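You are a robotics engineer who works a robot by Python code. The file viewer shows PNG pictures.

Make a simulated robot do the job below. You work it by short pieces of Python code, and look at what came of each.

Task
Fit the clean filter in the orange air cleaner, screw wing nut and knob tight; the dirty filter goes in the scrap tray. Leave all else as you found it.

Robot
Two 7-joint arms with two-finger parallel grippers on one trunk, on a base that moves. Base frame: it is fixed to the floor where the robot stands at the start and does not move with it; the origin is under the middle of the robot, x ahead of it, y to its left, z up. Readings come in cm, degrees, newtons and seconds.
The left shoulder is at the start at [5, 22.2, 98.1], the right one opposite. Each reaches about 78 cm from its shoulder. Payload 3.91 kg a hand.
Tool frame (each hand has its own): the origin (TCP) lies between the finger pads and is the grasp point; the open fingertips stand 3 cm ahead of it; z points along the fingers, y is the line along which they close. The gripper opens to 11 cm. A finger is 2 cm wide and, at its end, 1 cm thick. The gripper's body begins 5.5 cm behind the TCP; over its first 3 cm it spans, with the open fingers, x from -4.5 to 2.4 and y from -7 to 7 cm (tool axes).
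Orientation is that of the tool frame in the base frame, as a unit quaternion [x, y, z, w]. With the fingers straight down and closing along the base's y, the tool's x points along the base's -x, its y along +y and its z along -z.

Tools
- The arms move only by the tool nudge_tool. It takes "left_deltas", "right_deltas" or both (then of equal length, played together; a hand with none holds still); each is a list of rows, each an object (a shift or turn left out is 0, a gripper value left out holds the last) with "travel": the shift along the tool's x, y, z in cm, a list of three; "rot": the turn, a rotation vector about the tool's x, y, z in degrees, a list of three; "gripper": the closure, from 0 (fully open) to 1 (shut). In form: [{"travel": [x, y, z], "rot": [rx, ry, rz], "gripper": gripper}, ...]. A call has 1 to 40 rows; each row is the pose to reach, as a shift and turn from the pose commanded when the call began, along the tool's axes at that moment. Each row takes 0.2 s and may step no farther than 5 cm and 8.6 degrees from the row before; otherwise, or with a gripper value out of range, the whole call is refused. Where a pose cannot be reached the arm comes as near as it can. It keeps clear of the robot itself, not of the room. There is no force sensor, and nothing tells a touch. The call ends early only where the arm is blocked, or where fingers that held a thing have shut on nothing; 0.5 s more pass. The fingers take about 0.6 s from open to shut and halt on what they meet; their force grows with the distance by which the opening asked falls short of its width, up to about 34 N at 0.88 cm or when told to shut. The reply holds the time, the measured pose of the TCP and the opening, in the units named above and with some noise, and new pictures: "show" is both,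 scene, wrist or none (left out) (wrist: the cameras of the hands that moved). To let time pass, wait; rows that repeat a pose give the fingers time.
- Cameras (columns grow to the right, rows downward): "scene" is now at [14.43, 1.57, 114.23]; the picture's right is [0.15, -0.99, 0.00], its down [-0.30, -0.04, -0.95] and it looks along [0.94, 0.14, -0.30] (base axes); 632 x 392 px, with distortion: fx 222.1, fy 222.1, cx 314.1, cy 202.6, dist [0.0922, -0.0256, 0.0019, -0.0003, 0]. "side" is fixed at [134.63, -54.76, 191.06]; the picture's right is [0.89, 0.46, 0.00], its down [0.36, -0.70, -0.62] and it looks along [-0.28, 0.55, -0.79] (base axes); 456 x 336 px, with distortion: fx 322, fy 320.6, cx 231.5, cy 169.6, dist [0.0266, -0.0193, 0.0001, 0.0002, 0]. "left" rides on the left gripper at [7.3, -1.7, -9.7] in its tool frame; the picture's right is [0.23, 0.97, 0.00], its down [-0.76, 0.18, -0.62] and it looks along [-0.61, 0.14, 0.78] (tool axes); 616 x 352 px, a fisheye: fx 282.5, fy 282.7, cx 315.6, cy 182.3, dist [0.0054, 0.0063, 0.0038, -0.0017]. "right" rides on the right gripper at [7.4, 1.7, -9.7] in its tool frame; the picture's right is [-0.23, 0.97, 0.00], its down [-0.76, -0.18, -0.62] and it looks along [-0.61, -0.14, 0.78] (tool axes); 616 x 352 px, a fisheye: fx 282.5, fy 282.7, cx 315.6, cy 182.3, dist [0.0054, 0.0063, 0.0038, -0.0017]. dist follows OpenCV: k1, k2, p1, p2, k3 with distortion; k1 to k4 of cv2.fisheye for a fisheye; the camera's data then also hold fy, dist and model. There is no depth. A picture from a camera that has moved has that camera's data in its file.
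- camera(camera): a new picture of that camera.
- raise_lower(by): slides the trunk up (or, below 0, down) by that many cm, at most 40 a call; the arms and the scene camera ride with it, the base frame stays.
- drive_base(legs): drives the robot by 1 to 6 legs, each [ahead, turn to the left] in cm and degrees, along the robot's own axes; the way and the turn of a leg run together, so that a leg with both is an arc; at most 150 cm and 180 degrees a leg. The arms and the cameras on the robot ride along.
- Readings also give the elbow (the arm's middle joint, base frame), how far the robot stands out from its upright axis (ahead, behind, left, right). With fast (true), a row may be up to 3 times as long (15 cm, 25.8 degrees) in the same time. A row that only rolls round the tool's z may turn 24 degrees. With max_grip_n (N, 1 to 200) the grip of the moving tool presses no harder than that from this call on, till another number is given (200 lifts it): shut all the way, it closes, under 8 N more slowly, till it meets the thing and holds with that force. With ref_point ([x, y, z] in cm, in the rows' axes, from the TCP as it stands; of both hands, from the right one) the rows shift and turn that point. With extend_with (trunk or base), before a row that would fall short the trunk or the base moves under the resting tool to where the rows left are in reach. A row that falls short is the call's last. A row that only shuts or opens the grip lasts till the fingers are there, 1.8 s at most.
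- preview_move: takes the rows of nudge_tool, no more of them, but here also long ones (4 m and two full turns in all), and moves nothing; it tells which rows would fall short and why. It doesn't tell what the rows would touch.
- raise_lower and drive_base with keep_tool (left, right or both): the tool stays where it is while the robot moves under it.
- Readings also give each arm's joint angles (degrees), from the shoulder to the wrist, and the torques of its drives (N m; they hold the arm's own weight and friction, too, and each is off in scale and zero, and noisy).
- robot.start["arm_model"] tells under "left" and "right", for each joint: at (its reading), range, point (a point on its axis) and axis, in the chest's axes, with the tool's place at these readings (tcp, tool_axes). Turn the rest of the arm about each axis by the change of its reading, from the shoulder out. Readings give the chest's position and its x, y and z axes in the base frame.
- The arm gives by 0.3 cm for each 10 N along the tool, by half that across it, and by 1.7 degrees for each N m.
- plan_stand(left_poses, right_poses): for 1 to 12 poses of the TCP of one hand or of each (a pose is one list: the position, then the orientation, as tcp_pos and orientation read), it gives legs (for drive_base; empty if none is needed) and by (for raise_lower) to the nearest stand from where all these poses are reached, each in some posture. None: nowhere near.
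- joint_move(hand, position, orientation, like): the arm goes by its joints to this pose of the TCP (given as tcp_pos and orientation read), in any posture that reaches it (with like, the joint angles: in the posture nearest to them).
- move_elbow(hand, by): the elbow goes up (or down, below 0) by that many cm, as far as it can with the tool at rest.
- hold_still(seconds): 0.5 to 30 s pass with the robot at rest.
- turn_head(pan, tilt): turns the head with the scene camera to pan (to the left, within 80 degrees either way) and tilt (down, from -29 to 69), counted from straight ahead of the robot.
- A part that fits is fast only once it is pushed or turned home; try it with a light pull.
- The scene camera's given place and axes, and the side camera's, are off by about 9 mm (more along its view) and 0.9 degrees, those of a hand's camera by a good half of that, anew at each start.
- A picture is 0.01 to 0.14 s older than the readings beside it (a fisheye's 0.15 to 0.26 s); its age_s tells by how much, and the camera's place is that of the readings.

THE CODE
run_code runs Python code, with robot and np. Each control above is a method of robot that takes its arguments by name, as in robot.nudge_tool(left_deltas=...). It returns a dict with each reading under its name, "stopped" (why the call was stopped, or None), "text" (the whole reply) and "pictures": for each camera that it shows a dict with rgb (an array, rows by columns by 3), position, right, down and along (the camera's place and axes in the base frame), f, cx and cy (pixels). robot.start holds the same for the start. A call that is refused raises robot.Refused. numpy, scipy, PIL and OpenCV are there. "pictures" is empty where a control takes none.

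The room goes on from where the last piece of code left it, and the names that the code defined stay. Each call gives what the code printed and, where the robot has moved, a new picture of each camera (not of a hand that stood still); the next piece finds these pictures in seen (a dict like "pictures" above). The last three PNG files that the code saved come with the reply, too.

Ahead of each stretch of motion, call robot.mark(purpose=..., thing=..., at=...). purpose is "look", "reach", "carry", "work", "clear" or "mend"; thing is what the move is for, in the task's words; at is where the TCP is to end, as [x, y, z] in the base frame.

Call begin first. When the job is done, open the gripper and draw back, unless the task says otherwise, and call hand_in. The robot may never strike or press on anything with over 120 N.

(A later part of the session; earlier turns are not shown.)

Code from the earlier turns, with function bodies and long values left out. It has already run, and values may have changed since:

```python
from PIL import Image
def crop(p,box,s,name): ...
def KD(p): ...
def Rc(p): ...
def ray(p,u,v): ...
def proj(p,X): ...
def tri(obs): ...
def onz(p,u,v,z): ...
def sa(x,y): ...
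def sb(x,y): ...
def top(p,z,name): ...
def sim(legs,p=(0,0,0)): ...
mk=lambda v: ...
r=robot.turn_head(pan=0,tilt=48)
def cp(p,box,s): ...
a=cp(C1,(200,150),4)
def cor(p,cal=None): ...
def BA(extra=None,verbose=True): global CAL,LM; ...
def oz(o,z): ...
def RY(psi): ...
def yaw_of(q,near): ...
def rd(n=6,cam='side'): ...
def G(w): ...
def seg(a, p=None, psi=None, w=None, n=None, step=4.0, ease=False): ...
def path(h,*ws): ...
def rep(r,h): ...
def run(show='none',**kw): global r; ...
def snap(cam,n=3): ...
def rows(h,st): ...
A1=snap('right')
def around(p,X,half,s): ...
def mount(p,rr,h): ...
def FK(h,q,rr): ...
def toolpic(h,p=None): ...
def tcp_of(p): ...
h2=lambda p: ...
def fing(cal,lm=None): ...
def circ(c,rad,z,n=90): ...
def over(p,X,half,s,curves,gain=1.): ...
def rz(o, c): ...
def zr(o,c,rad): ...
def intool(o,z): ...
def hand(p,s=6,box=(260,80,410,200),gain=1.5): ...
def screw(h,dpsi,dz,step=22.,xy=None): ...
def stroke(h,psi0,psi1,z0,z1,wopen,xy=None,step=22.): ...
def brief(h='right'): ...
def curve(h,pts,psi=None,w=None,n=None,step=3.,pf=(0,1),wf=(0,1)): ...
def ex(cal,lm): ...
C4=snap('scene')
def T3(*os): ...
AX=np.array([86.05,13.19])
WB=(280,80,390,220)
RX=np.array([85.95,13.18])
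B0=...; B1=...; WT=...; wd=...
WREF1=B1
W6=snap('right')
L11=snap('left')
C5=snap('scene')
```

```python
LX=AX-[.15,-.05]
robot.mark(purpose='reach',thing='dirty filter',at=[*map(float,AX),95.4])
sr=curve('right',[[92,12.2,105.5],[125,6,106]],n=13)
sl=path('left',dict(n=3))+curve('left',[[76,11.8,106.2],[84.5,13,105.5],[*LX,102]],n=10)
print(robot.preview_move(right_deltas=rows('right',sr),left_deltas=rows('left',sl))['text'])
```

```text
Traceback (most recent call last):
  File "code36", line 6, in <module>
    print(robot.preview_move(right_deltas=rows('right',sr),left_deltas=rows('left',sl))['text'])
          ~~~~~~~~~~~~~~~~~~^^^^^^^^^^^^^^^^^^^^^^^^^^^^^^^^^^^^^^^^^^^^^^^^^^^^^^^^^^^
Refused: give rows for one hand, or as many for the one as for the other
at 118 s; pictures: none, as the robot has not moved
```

```python
sl=path('left',dict(n=3))+curve('left',[[76,11.8,106.2],[84.5,13,105.5],[*LX,102]],n=len(sr)-3)
t=robot.preview_move(right_deltas=rows('right',sr),left_deltas=rows('left',sl))['text'];print(t)
if 'short' not in t:
    run(left=sl,right=sr);D1=snap('left')
    run(left=path('left',dict(p=[*LX,96.2],n=3),dict(p=[*LX,95.4],n=1)));D2=snap('left')
    DB=(250,60,400,265)
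    Image.fromarray(hand(D1,6,(230,0,410,180),1.2)).save('a.png');Image.fromarray(hand(D2,5,DB,1.2)).save('b.png')
```

```text
right hand would fall short: row 8, 9, 10, 11, 12, 13, 14 (row 8: joint 6, 7 at its end (1 is at the shoulder); short by 1.0 cm and 0.0 degrees; another posture of the arm reaches the last pose; with extend_with the robot looks for a place from which the rows are in reach)
at 118 s; pictures: scene, side
```

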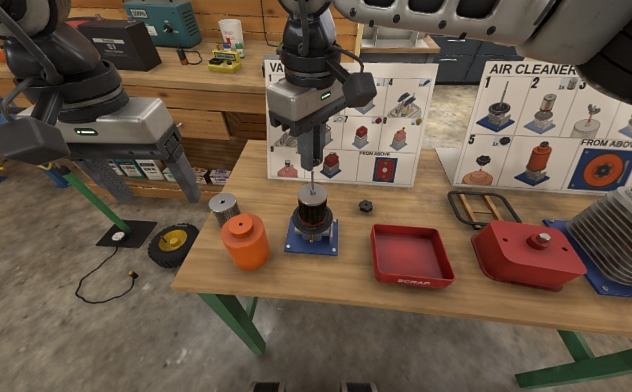

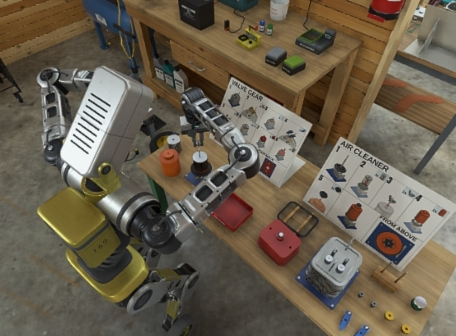

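```python
sr=curve('right',[[92,12.2,105.5],[125,6,106]],psi=75,n=14)
t=robot.preview_move(right_deltas=rows('right',sr),left_deltas=rows('left',sl))['text'];print(t)
if 'short' not in t:
    run(left=sl,right=sr);D1=snap('left')
    run(left=path('left',dict(p=[*LX,96.2],n=3),dict(p=[*LX,95.4],n=1)));D2=snap('left')
    DB=(250,60,400,265)
    Image.fromarray(hand(D1,6,(230,0,410,180),1.2)).save('a.png');Image.fromarray(hand(D2,5,DB,1.2)).save('b.png')
```

```text
every row is in reach
left t 121.2 pos [86.29, 13.23, 101.77] err [ 0.39 -0.01 -0.23] psi 78.7 (cmd 79.0) tilt [-0.089 -0.073] w 8.17 
   q [108.4, 13.6, -98.3, 90.6, -72.2, 86.3, -105.0] tau [12.92, 1.48, 5.53, -1.57, -0.01, -0.1, 0.11] chest [78.05, -28.29, 112.98]
right t 121.2 pos [125.12, 5.89, 106.09] err [ 0.12 -0.11  0.09] psi 74.9 (cmd 75.0) tilt [ 0.161 -0.021] w 1.37 
   q [109.3, 69.4, -92.0, 93.4, -82.3, 105.7, -151.1] tau [6.29, -2.73, 4.79, -0.39, -0.15, -0.01, 0.12] chest [78.05, -28.29, 112.98]
left t 122.4 pos [86.0, 13.25, 95.35] err [ 0.1   0.01 -0.05] psi 78.8 (cmd 79.0) tilt [0. 0.] w 8.17 
   q [103.4, 13.7, -103.7, 93.1, -77.4, 79.2, -103.5] tau [12.27, 0.0, 5.38, -0.94, -0.09, -0.16, 0.07] chest [78.09, -28.06, 112.95]
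at 122 s; pictures: scene, right, left, side, a.png, b.png
```

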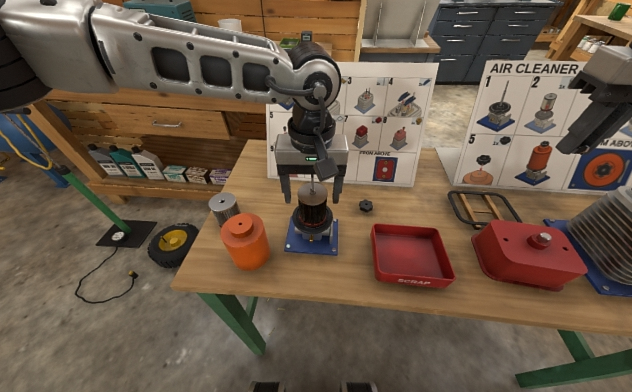

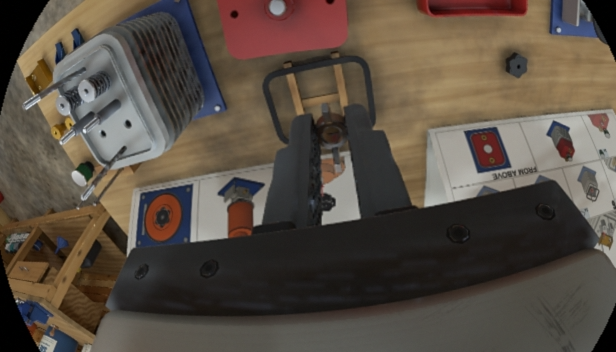

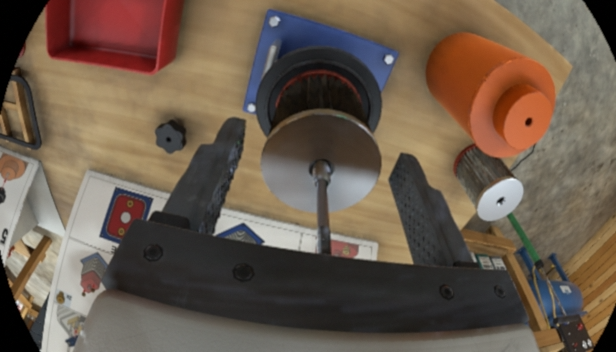

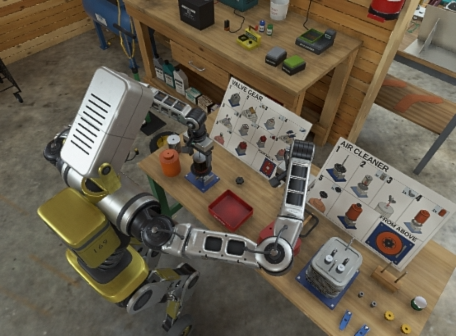

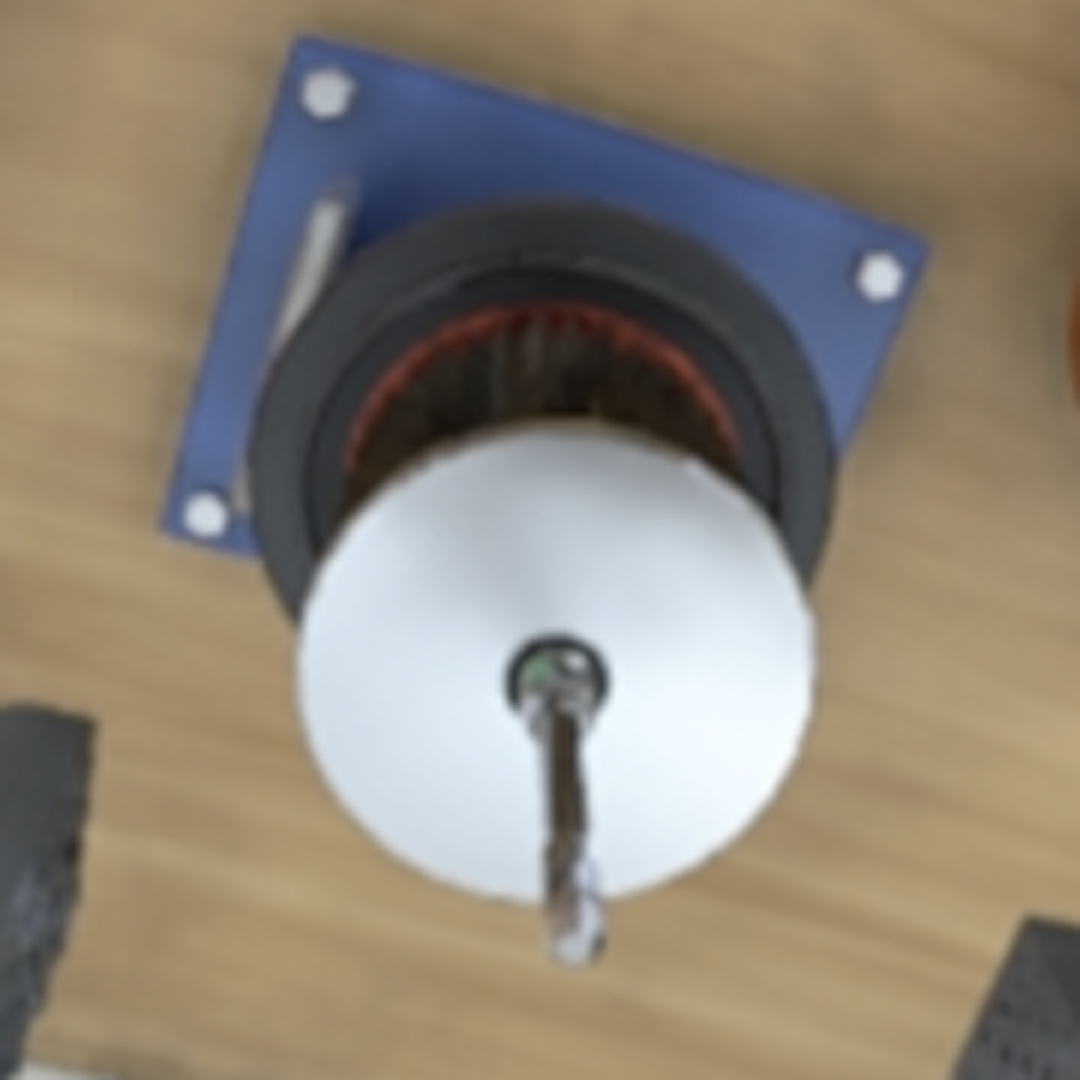

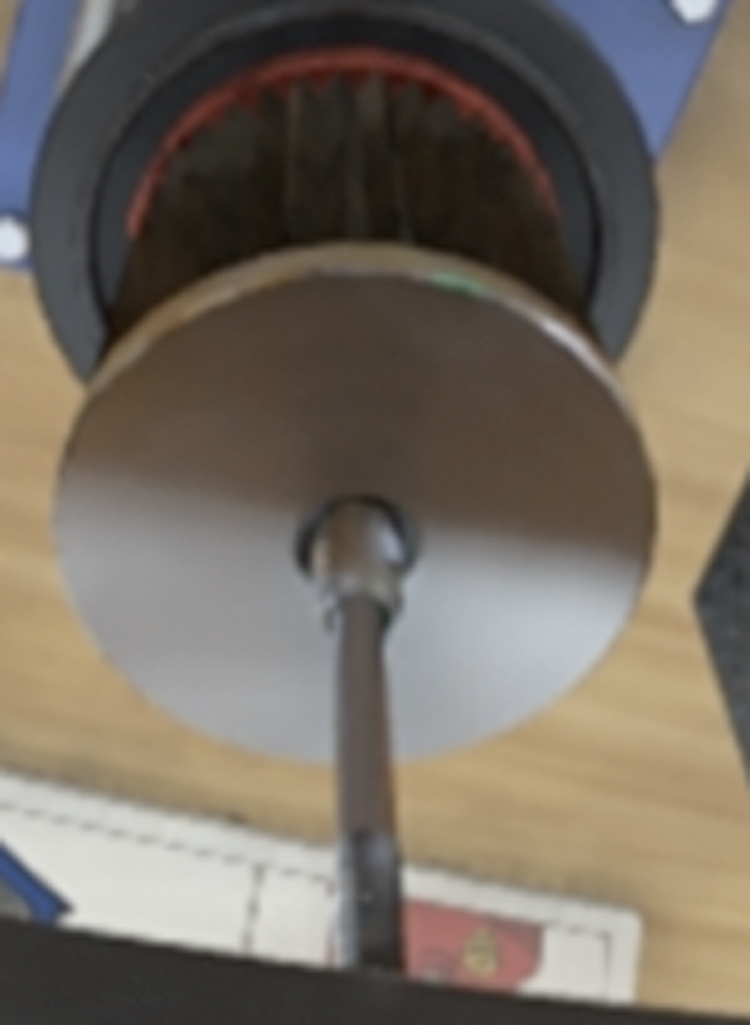

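```python
tc=[T3(a(695,293),h2(A1)(681,180)),T3(a(950,312),h2(A1)(673,331)),T3(a(1025,519),h2(A1)(540,331)),T3(a(700,487),h2(A1)(528,181))];print(tc)
TRC=np.mean([t[0] for t in tc],0);print(TRC)
run(left=path('left',dict(w=0)),max_grip_n=20);D3=snap('left')
robot.mark(purpose='carry',thing='dirty filter',at=[float(TRC[0]),float(TRC[1]),88.3])
run(left=path('left',dict(p=[*LX,96.6],n=2),dict(p=[*LX,109.4],n=6)));D4=snap('left');C6=snap('scene')
Image.fromarray(np.hstack([hand(D3,5,DB,1.2),hand(D4,5,DB,1.2)])).save('a.png');crop(C6,(270,100,360,260),7,'b.png')
```

```text
[(array([99.577, 11.304, 83.723]), [0.25, 0.25]), (array([112.904,   7.606,  83.721]), [0.07, 0.07]), (array([109.559,  -3.645,  84.054]), [0.01, 0.01]), (array([95.975,  0.28 , 83.946]), [0.23, 0.23])]
[104.504   3.886  83.861]
left t 124.0 pos [86.05, 13.22, 95.34] err [ 0.15 -0.02 -0.06] psi 78.7 (cmd 79.0) tilt [-0.161  0.016] w 5.63 
   q [103.3, 13.7, -103.7, 93.1, -77.4, 79.2, -103.5] tau [12.88, 0.18, 5.43, -1.44, 0.03, 0.05, 0.08] chest [78.1, -28.07, 112.95]
left t 126.1 pos [85.79, 13.16, 109.42] err [-0.11 -0.08  0.02] psi 78.7 (cmd 79.0) tilt [0. 0.] w 5.62 
   q [115.6, 13.2, -94.2, 85.4, -65.3, 94.0, -107.9] tau [12.8, 0.85, 5.6, -2.32, 0.07, 0.06, 0.02] chest [78.09, -28.06, 112.98]
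at 126 s; pictures: scene, left, side, a.png, b.png
```

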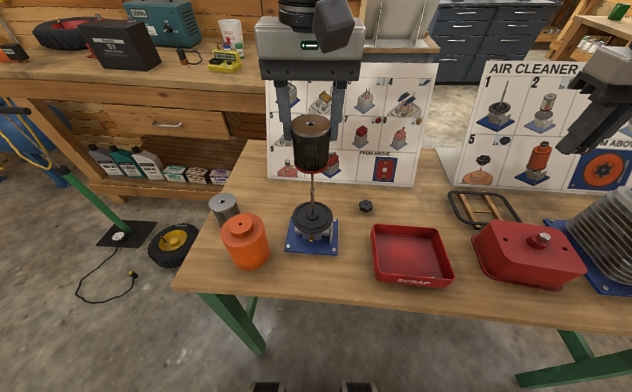

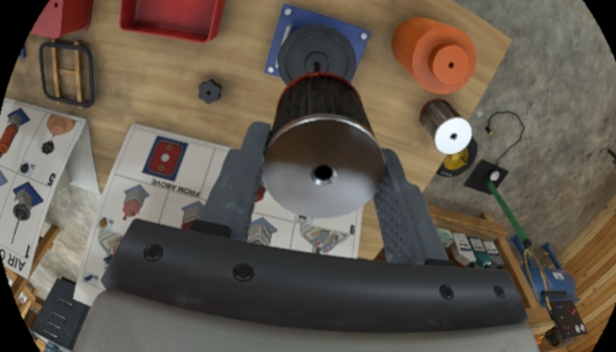

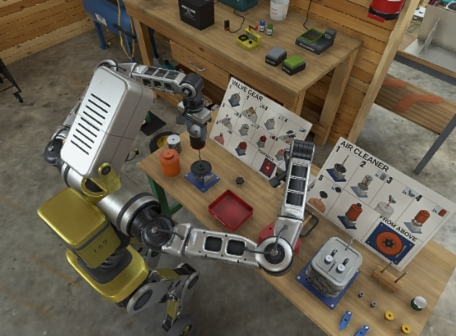

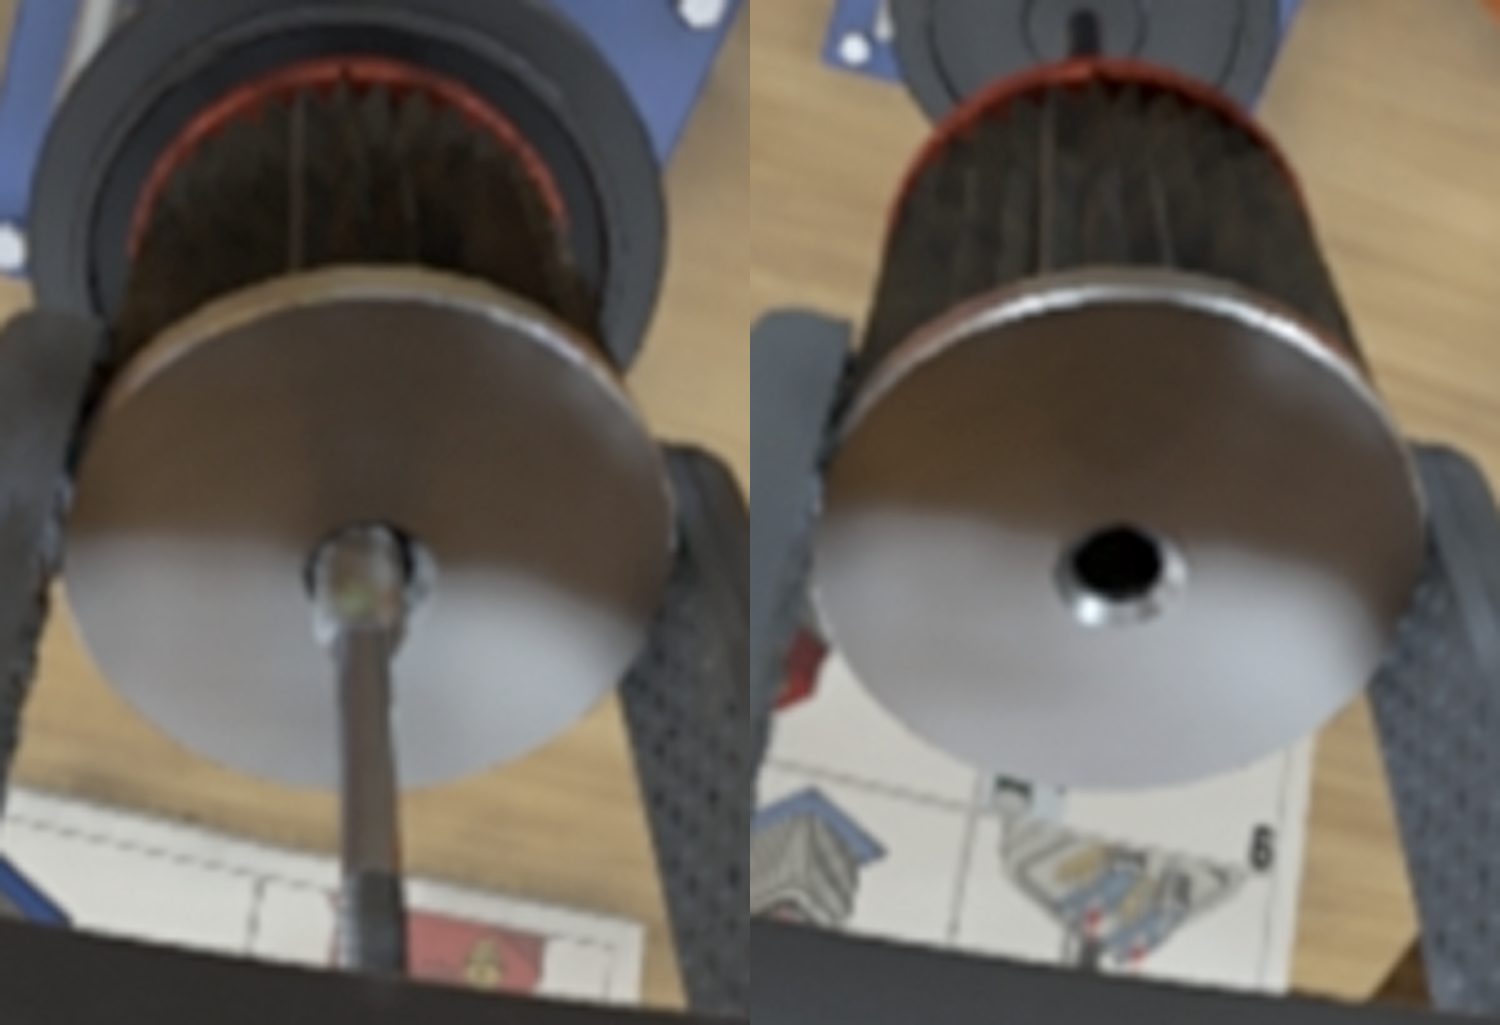

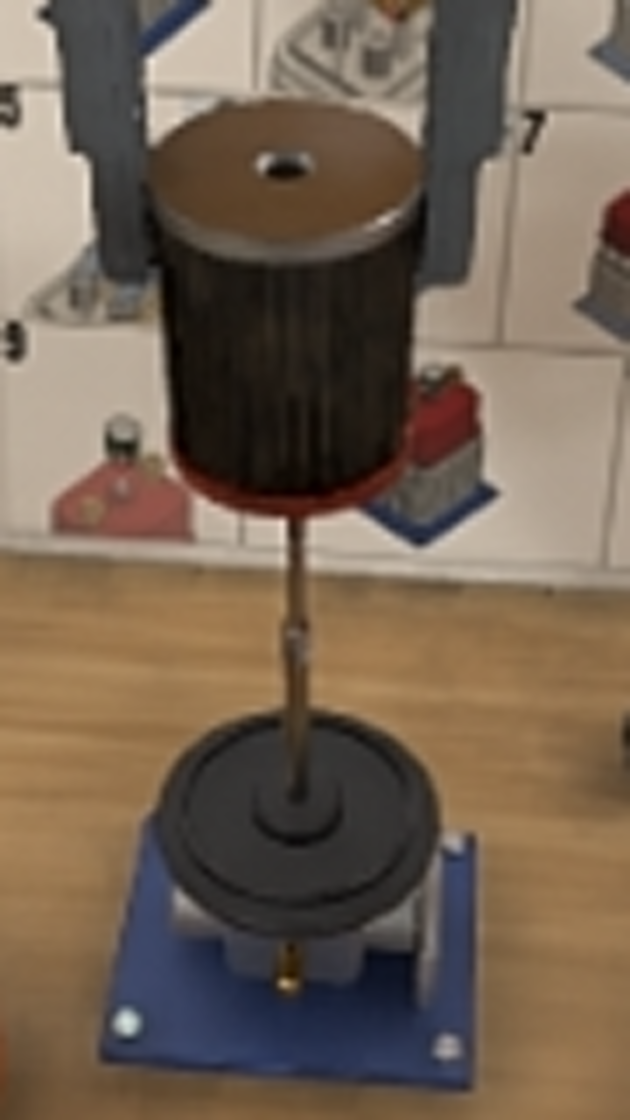

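```python
TP=TRC[:2]-[.15,0]
st=curve('left',[[91.5,10.5,109.5],[101,5.6,104],[*TP,96],[*TP,89.2]],psi=75,n=12)
t=robot.preview_move(left_deltas=rows('left',st))['text'];print(t)
if 'short' not in t:
    run(left=st)
    run(left=path('left',dict(p=[*TP,87.95],n=3)));print(r['left_elbow'])
```

```text
every row is in reach
left t 129.0 pos [104.33, 3.93, 89.14] err [-0.024  0.044 -0.06 ] psi 75.3 (cmd 75.0) tilt [-0.091 -0.07 ] w 5.62 
   q [88.8, -23.5, -99.4, 60.3, -86.4, 81.8, -99.9] tau [11.63, -0.24, 4.82, -0.07, -0.04, -0.09, 0.06] chest [78.09, -28.29, 112.98]
left t 130.1 pos [104.37, 3.85, 88.2] err [ 0.016 -0.036  0.25 ] psi 74.8 (cmd 75.0) tilt [-0.182 -0.139] w 5.62 
   q [86.9, -23.8, -99.3, 59.5, -88.2, 81.9, -100.6] tau [10.14, -0.38, 3.38, -0.68, -0.23, -0.11, 0.12] chest [77.98, -28.25, 113.03]
[75.94, 3.83, 111.44]
at 130 s; pictures: scene, left, side
```

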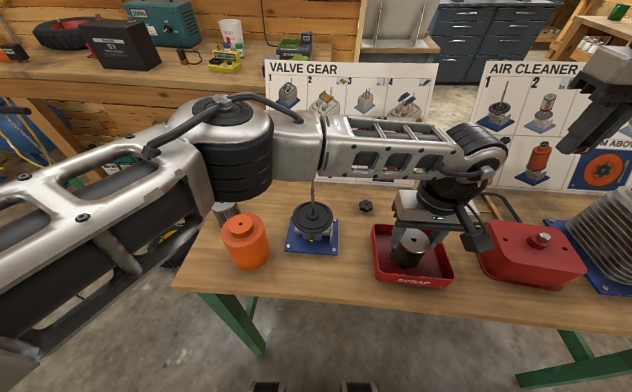

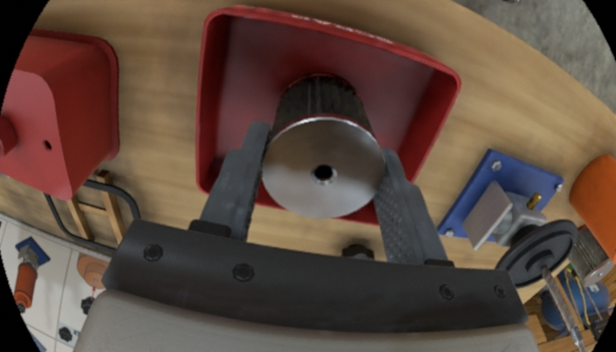

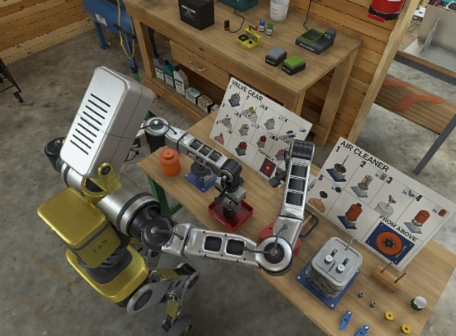

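```python
FP=LM['F'][:2]-[.08,-.05]
robot.mark(purpose='clear',thing='dirty filter',at=[float(TP[0]),float(TP[1]),94])
run(left=path('left',dict(w=8.0)))
robot.mark(purpose='reach',thing='clean filter',at=[float(FP[0]),float(FP[1]),87.9])
st=curve('left',[[*TP,95],[100,5.5,104],[92,8.5,107],[78,14.5,106.5],[68.5,20.5,100],[*FP,92.5]],psi=79,n=20)
t=robot.preview_move(left_deltas=rows('left',st))['text'];print(t)
if 'short' not in t:
    run(left=st);F1=snap('left');Image.fromarray(hand(F1,6,(230,0,410,180),1.)).save('a.png')
```

```text
left t 131.0 pos [104.22, 3.89, 87.94] err [-0.134  0.004 -0.01 ] psi 74.8 (cmd 75.0) tilt [-0.182 -0.139] w 8.03 
   q [86.7, -23.7, -99.5, 59.6, -88.3, 81.7, -100.7] tau [10.93, -0.89, 4.62, -0.21, -0.01, -0.15, 0.08] chest [78.0, -28.21, 113.01]
every row is in reach
left t 135.6 pos [67.02, 21.99, 92.31] err [ 0.246  0.288 -0.19 ] psi 78.7 (cmd 79.0) tilt [-0.234  0.105] w 8.03 
   q [89.5, 44.9, -92.5, 96.4, -91.0, 87.4, -128.6] tau [12.05, 0.4, 5.91, -0.1, -0.04, -0.13, 0.1] chest [78.1, -28.17, 113.14]
at 136 s; pictures: scene, left, side, a.png
```

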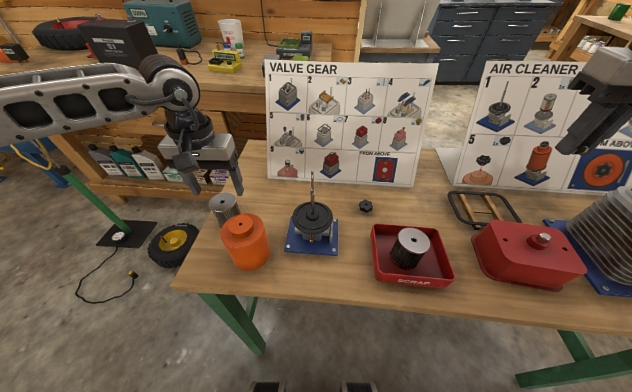

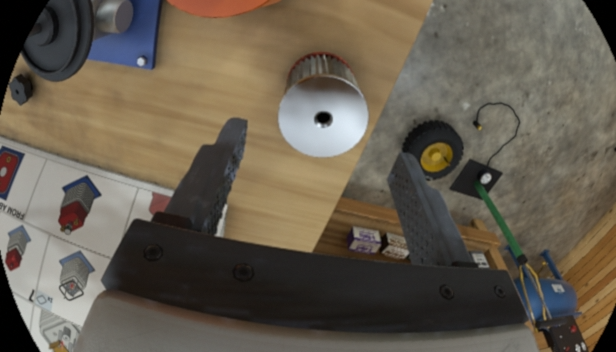

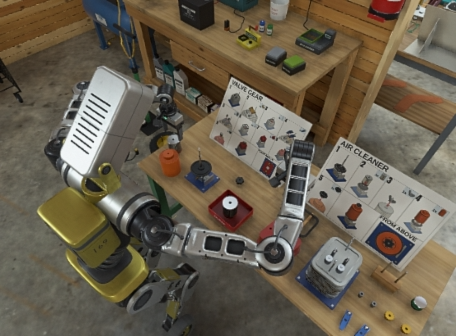

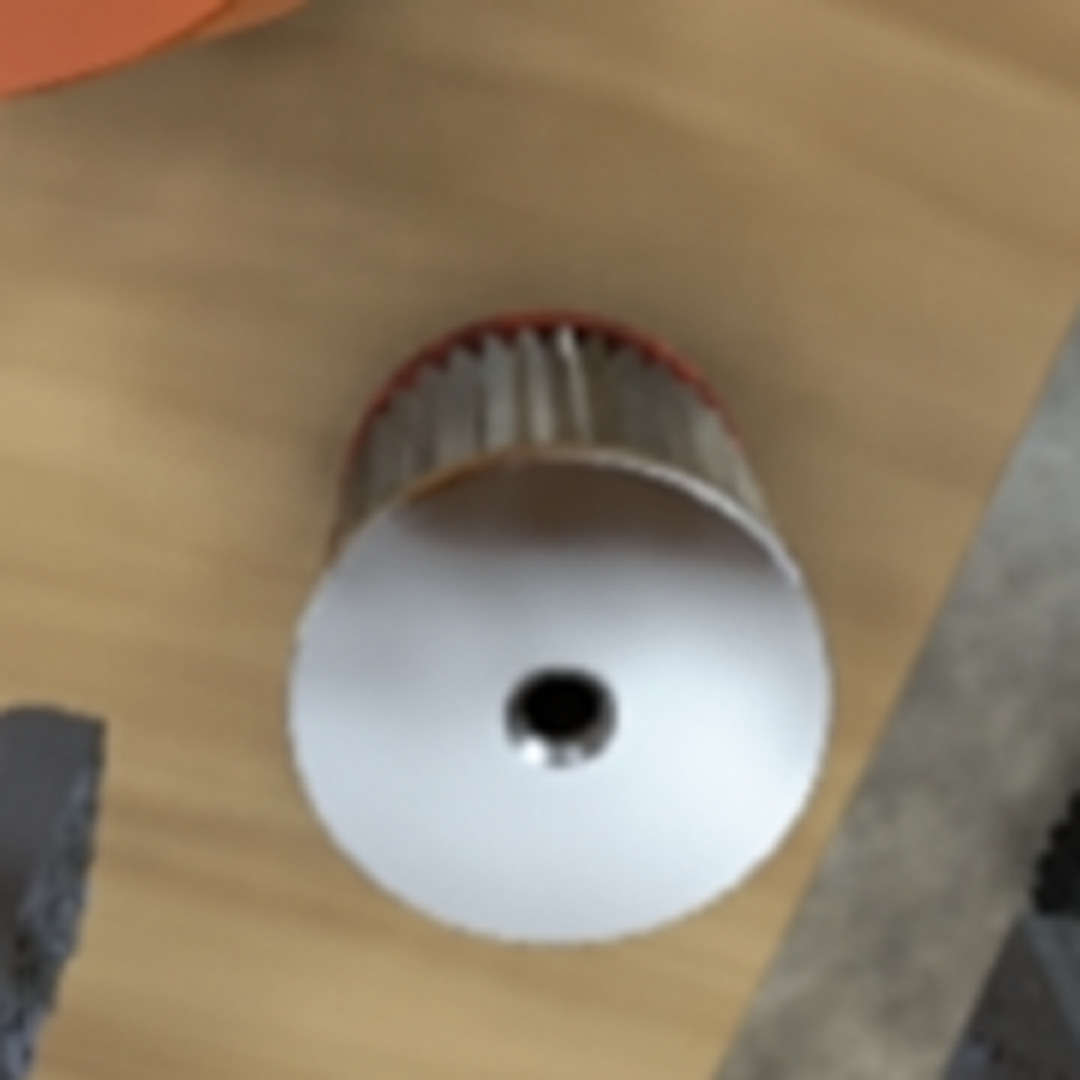

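```python
f1=cp(F1,(230,0),6);X=oz(f1(561,717),86.85);print(X,tcp_of(F1)[0],intool(f1(561,717),92.33-86.85))
d4=cp(D4,DB[:2],5);print('old in hand',intool(d4(1121-750,575),1.07),'dia',np.linalg.norm(intool(d4(812-750,565),1.07)-intool(d4(1425-750,535),1.07)))
d1=cp(D1,(230,0),6);print('old on stud',oz(d1(557,682),94.27),oz(cp(D2,DB[:2],5)(358,547),94.27))
FP=(X[:2]+LM['F'][:2])/2-[.12,.05]
run(left=path('left',dict(p=[*FP,87.95],n=4),dict(w=0)));F2=snap('left')
Image.fromarray(np.hstack([hand(D4,5,DB,1.2),hand(F2,5,DB,1.2)])).save('a.png')
```

```text
[66.843 21.345 86.85 ] [66.965 21.922 92.464] [ 0.661 -0.042  5.48 ]
old in hand [-0.086  0.068  1.07 ] dia 5.715672304831854
old on stud [86.082 13.131 94.27 ] [85.997 13.15  94.27 ]
left t 138.0 pos [66.63, 21.45, 87.9] err [-0.099  0.002 -0.05 ] psi 78.9 (cmd 79.0) tilt [-0.218  0.266] w 5.7 
   q [84.7, 45.1, -94.4, 96.7, -95.1, 82.5, -127.9] tau [12.41, 0.04, 5.93, 0.24, 0.01, -0.05, 0.09] chest [78.1, -28.19, 113.14]
at 138 s; pictures: scene, left, side, a.png
```

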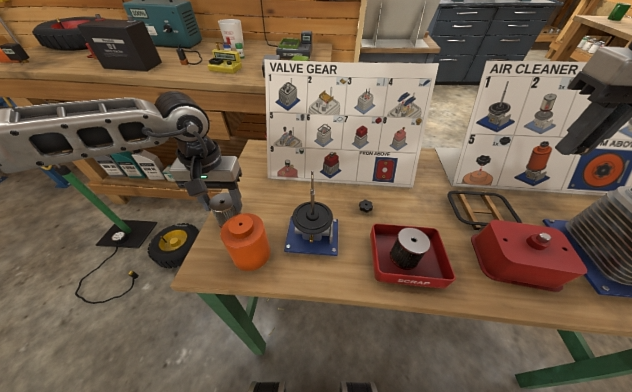

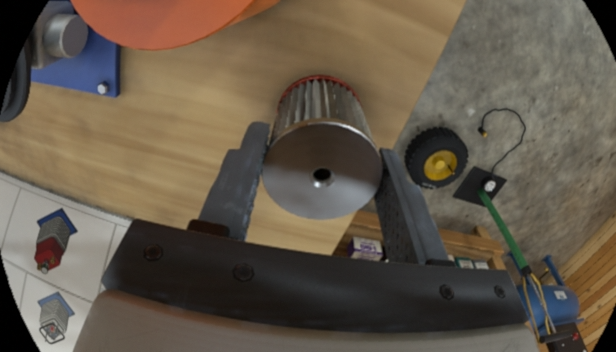

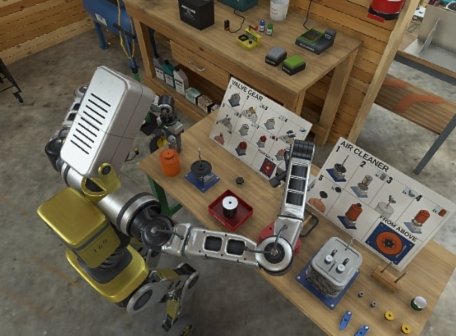

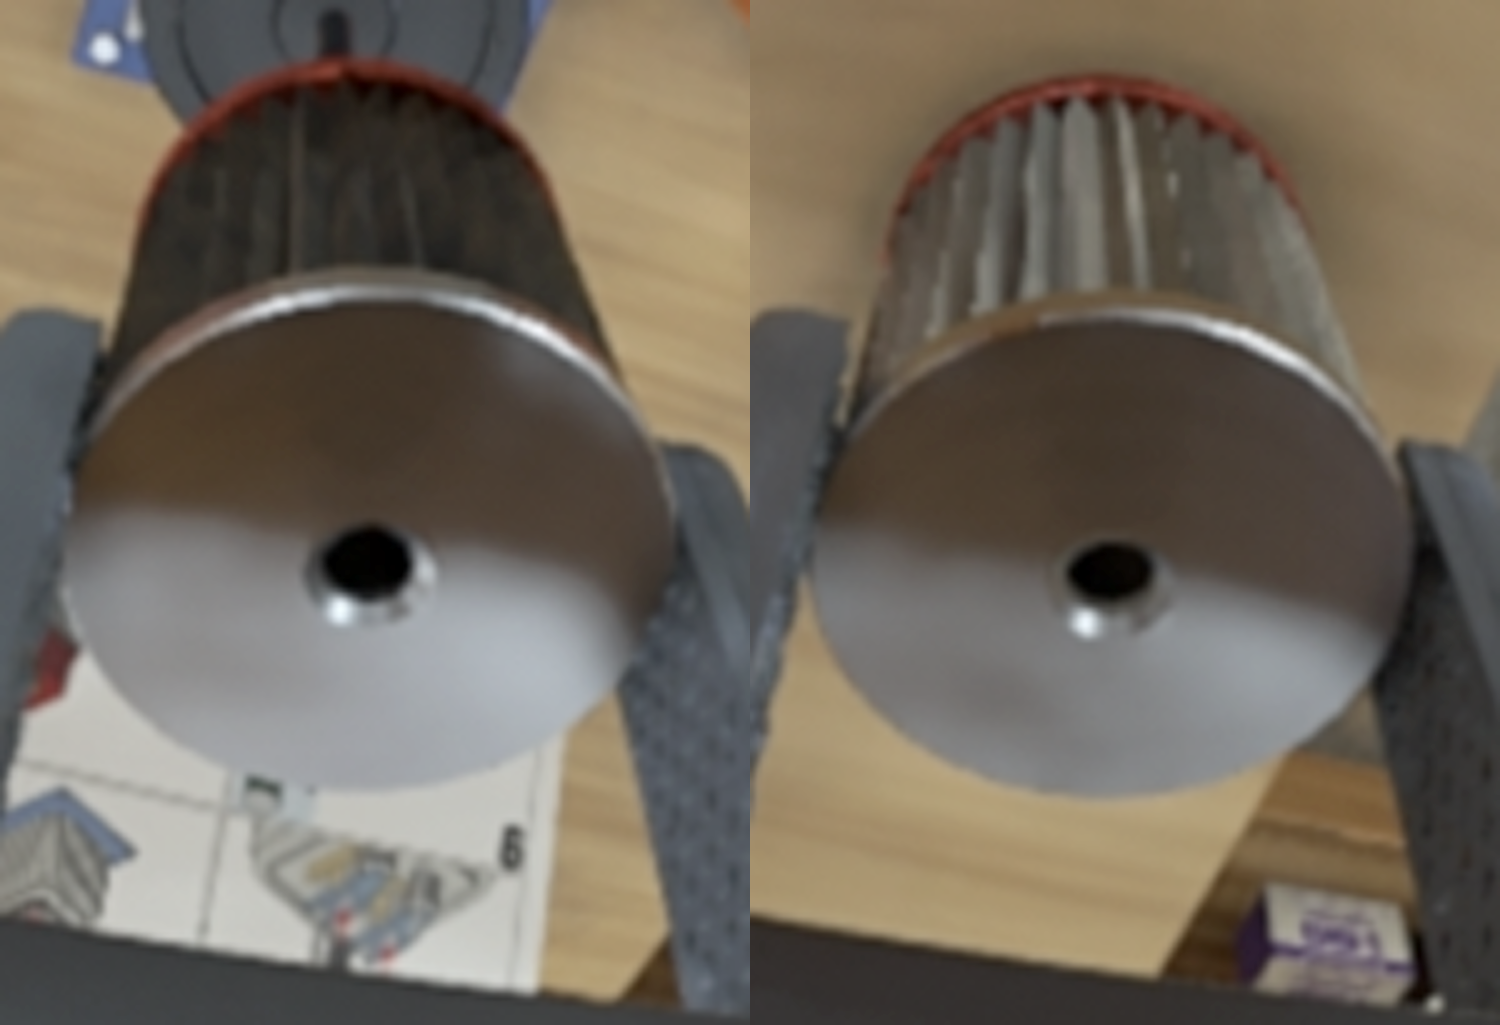

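```python
robot.mark(purpose='carry',thing='clean filter',at=[*map(float,AX),95.4])
f2=cp(F2,DB[:2],5);e=intool(f2(1113-750,589),1.12);print(e)
TG=AX-(RY(79)@[e[0],e[1],0])[:2];print(TG)
LB2=np.array([.12,0.]);q=TG-LB2
st=curve('left',[[*FP,95],[69.5,20.5,104],[77,17,109.8],[*q,109.2]],n=14)
run(left=st);F3=snap('left');C7=snap('scene')
Image.fromarray(np.hstack([hand(D4,4,(240,0,410,240),1.2),hand(F3,4,(240,0,410,240),1.2)])).save('a.png')
Image.fromarray(np.hstack([hand(C6,7,(270,100,360,240),1.2),hand(C7,7,(270,100,360,240),1.2)])).save('b.png')
```

```text
[-0.298  0.046  1.12 ]
[86.038 12.889]
left t 141.2 pos [86.03, 12.85, 109.29] err [ 0.112 -0.039  0.09 ] psi 79.0 (cmd 79.0) tilt [-0.073  0.088] w 5.7 
   q [108.7, 13.0, -84.9, 86.2, -72.3, 100.2, -104.3] tau [12.37, 1.47, 5.48, -1.55, 0.01, -0.2, 0.03] chest [78.17, -28.15, 113.14]
at 141 s; pictures: scene, left, side, a.png, b.png
```

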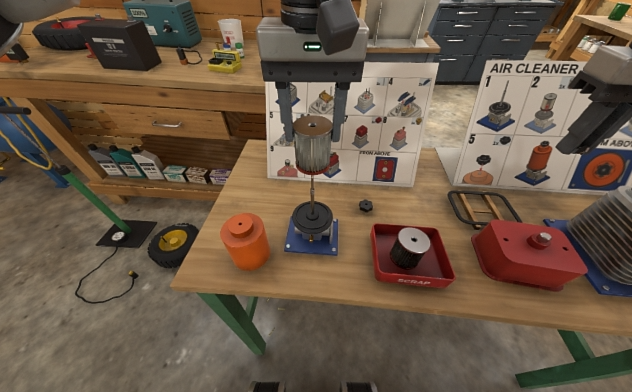

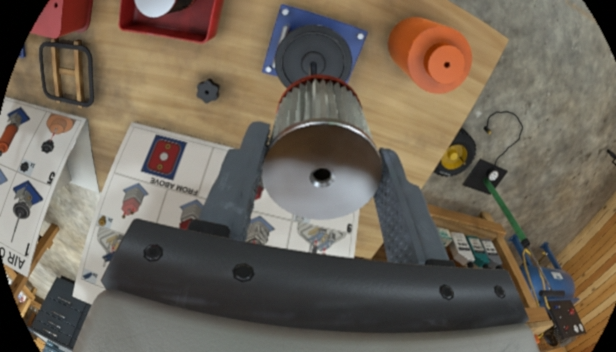

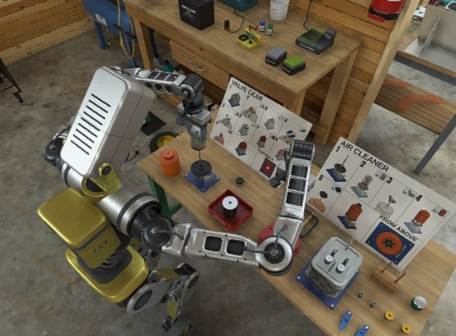

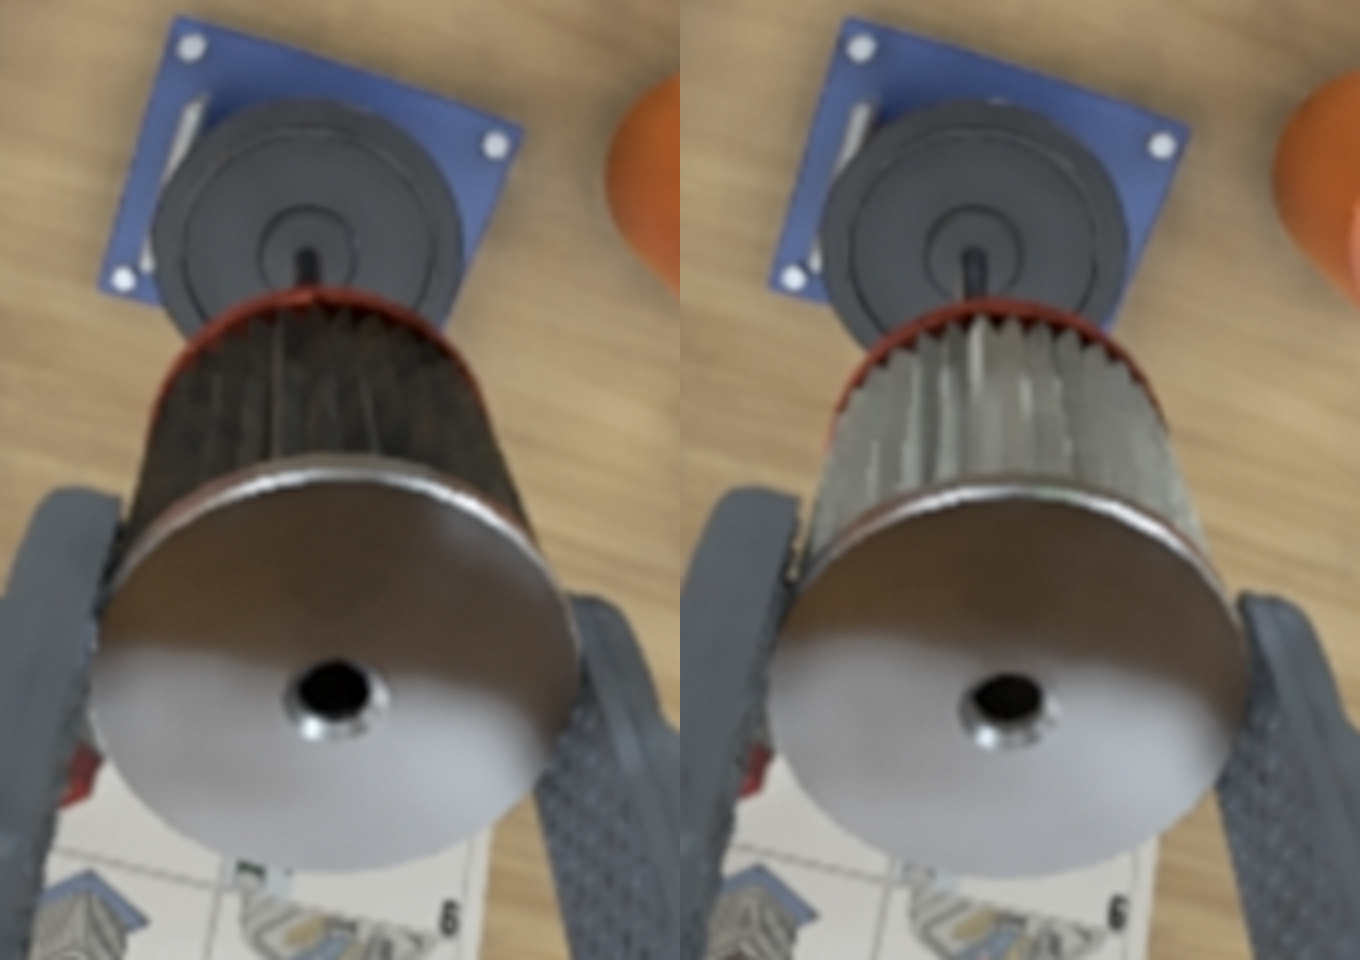

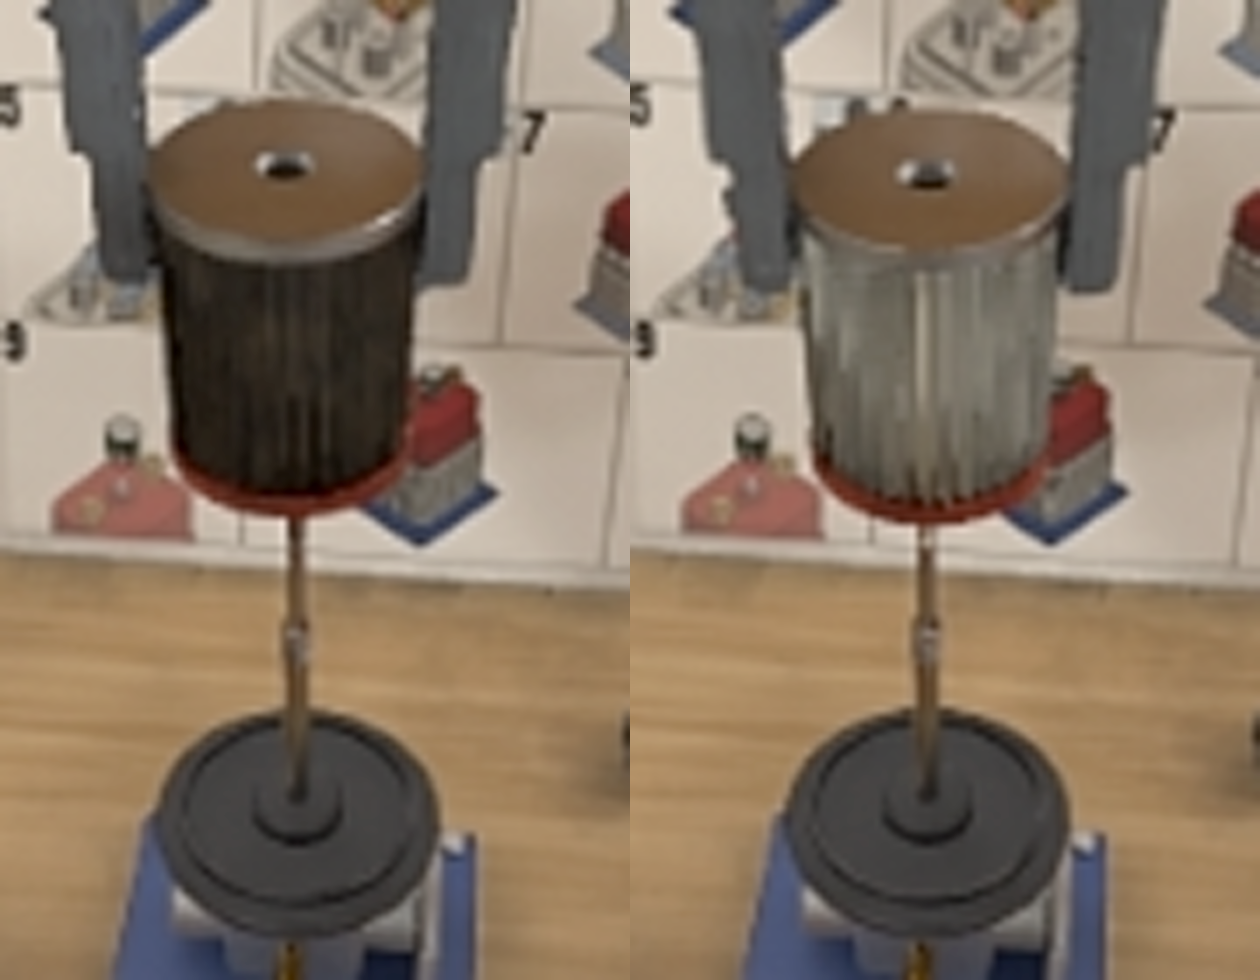

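```python
q=TG-LB2+[0,.03]
for z,n in((106.9,2),(102.0,3),(100.3,4)):
    run(left=path('left',dict(p=[*q,z],n=n)))
    if r['stopped'] or brief('left')[2]>.35: print('held up');break
    off=np.array(r['left_tcp_pos'][:2])-TG
    if z==102.0 and np.linalg.norm(off)>.12: q=q-.7*off
F4=snap('left');Image.fromarray(hand(F4,5,(240,20,410,240),1.2)).save('a.png')
```

```text
left t 142.0 pos [86.04, 12.86, 107.08] err [ 0.122 -0.059  0.18 ] psi 79.0 (cmd 79.0) tilt [0.088 0.073] w 5.7 
   q [106.5, 13.5, -86.2, 88.0, -74.3, 98.0, -103.9] tau [12.39, 1.1, 5.56, -1.87, -0.05, -0.15, 0.04] chest [78.15, -28.14, 113.14]
left t 143.0 pos [85.86, 13.07, 101.8] err [-0.058  0.151 -0.2  ] psi 79.0 (cmd 79.0) tilt [0.088 0.073] w 5.7 
   q [102.2, 14.9, -90.3, 92.1, -78.2, 92.4, -102.5] tau [12.64, 0.8, 5.72, -0.85, -0.01, -0.1, 0.04] chest [78.07, -28.12, 113.13]
left t 144.3 pos [86.22, 12.67, 100.29] err [ 0.177 -0.122 -0.01 ] psi 79.0 (cmd 79.0) tilt [-0.073  0.088] w 5.7 
   q [100.8, 14.4, -91.3, 92.5, -79.7, 91.0, -101.9] tau [13.11, -0.17, 6.36, -1.0, 0.11, -0.38, 0.11] chest [78.06, -28.11, 113.13]
at 144 s; pictures: scene, left, side, a.png
```

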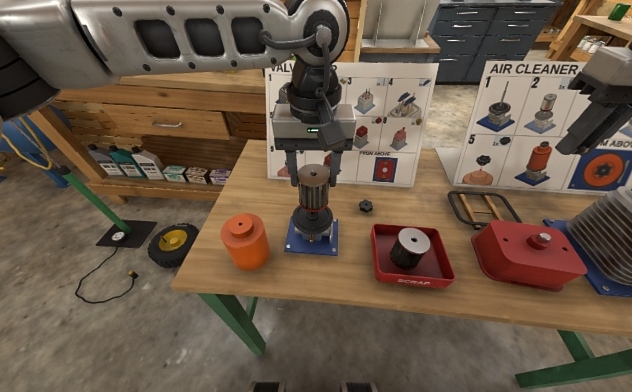

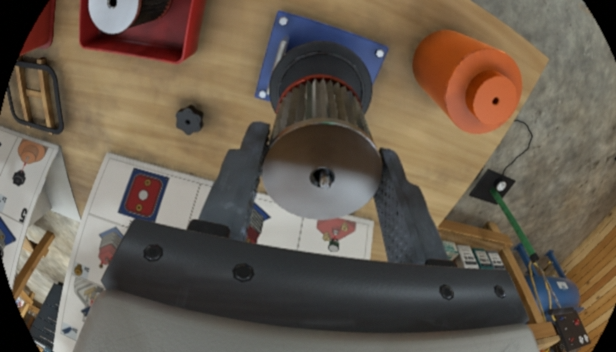

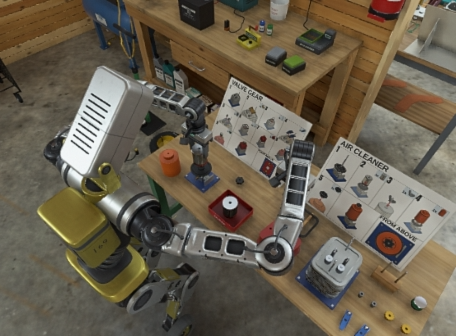

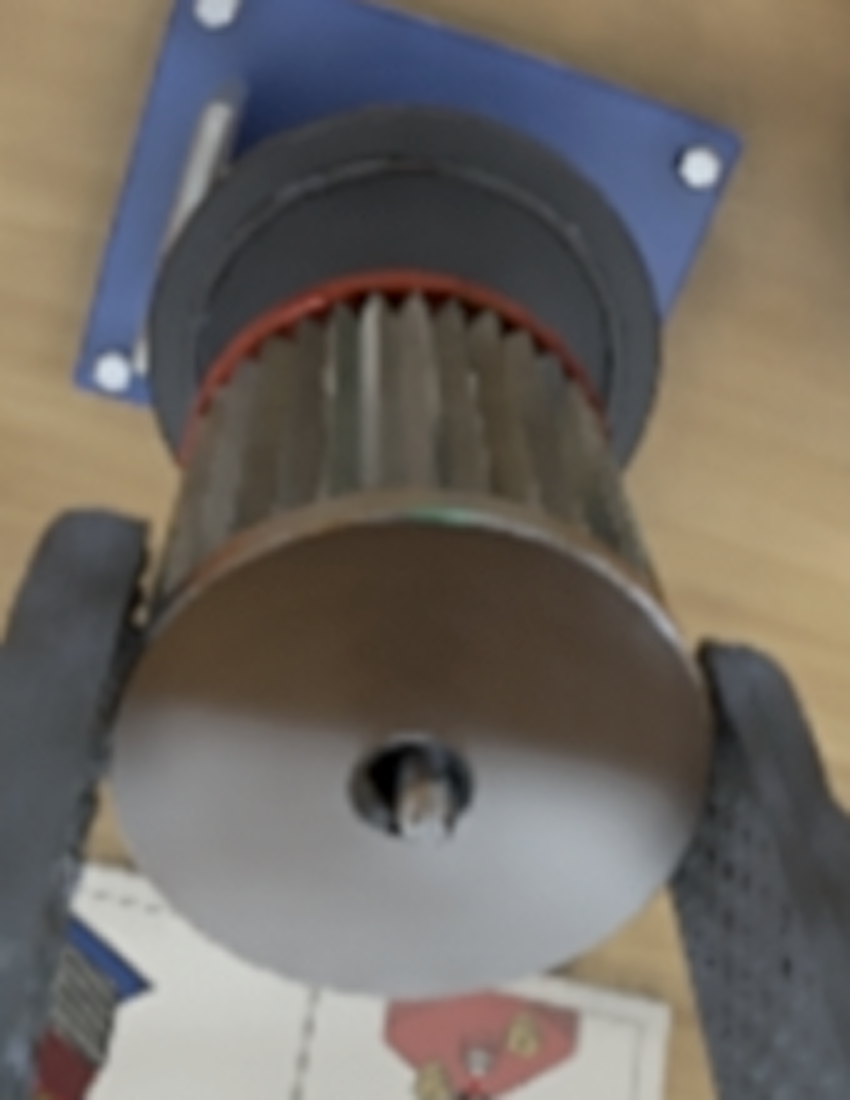

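```python
print(intool(cp(F4,(240,20),5)(427,820),.54))
q=np.array([85.92,12.82])
run(left=path('left',dict(p=[*q,96.8],n=3),dict(p=[*q,95.9],n=3)))
if brief('left')[2]<.35:
    robot.mark(purpose='work',thing='clean filter',at=[*map(float,TG),95.3])
    run(left=path('left',dict(p=[*q,95.1],n=3)))
F5=snap('left');C8=snap('scene')
Image.fromarray(np.hstack([hand(D3,4,(240,20,410,260),1.2),hand(F5,4,(240,20,410,260),1.2)])).save('a.png')
Image.fromarray(np.hstack([hand(C4,9,(275,160,350,250),1.2),hand(C8,9,(275,160,350,250),1.2)])).save('b.png')
```

```text
[-0.187  0.136  0.54 ]
left t 145.7 pos [85.92, 12.8, 95.94] err [ 0.   -0.02  0.04] psi 79.0 (cmd 79.0) tilt [0.104 0.234] w 5.7 
   q [96.6, 15.0, -94.4, 94.1, -84.1, 86.9, -101.2] tau [11.67, -0.17, 5.64, -0.01, 0.5, -0.09, 0.1] chest [78.08, -28.1, 113.13]
left t 146.5 pos [86.03, 12.84, 95.39] err [0.11 0.02 0.29] psi 79.0 (cmd 79.0) tilt [-0.057  0.25 ] w 5.7 
   q [96.0, 14.8, -94.8, 93.9, -84.7, 86.5, -101.3] tau [9.12, -0.7, 3.04, -0.6, 0.14, -0.15, 0.09] chest [78.07, -28.17, 113.15]
at 147 s; pictures: scene, left, side, a.png, b.png
```

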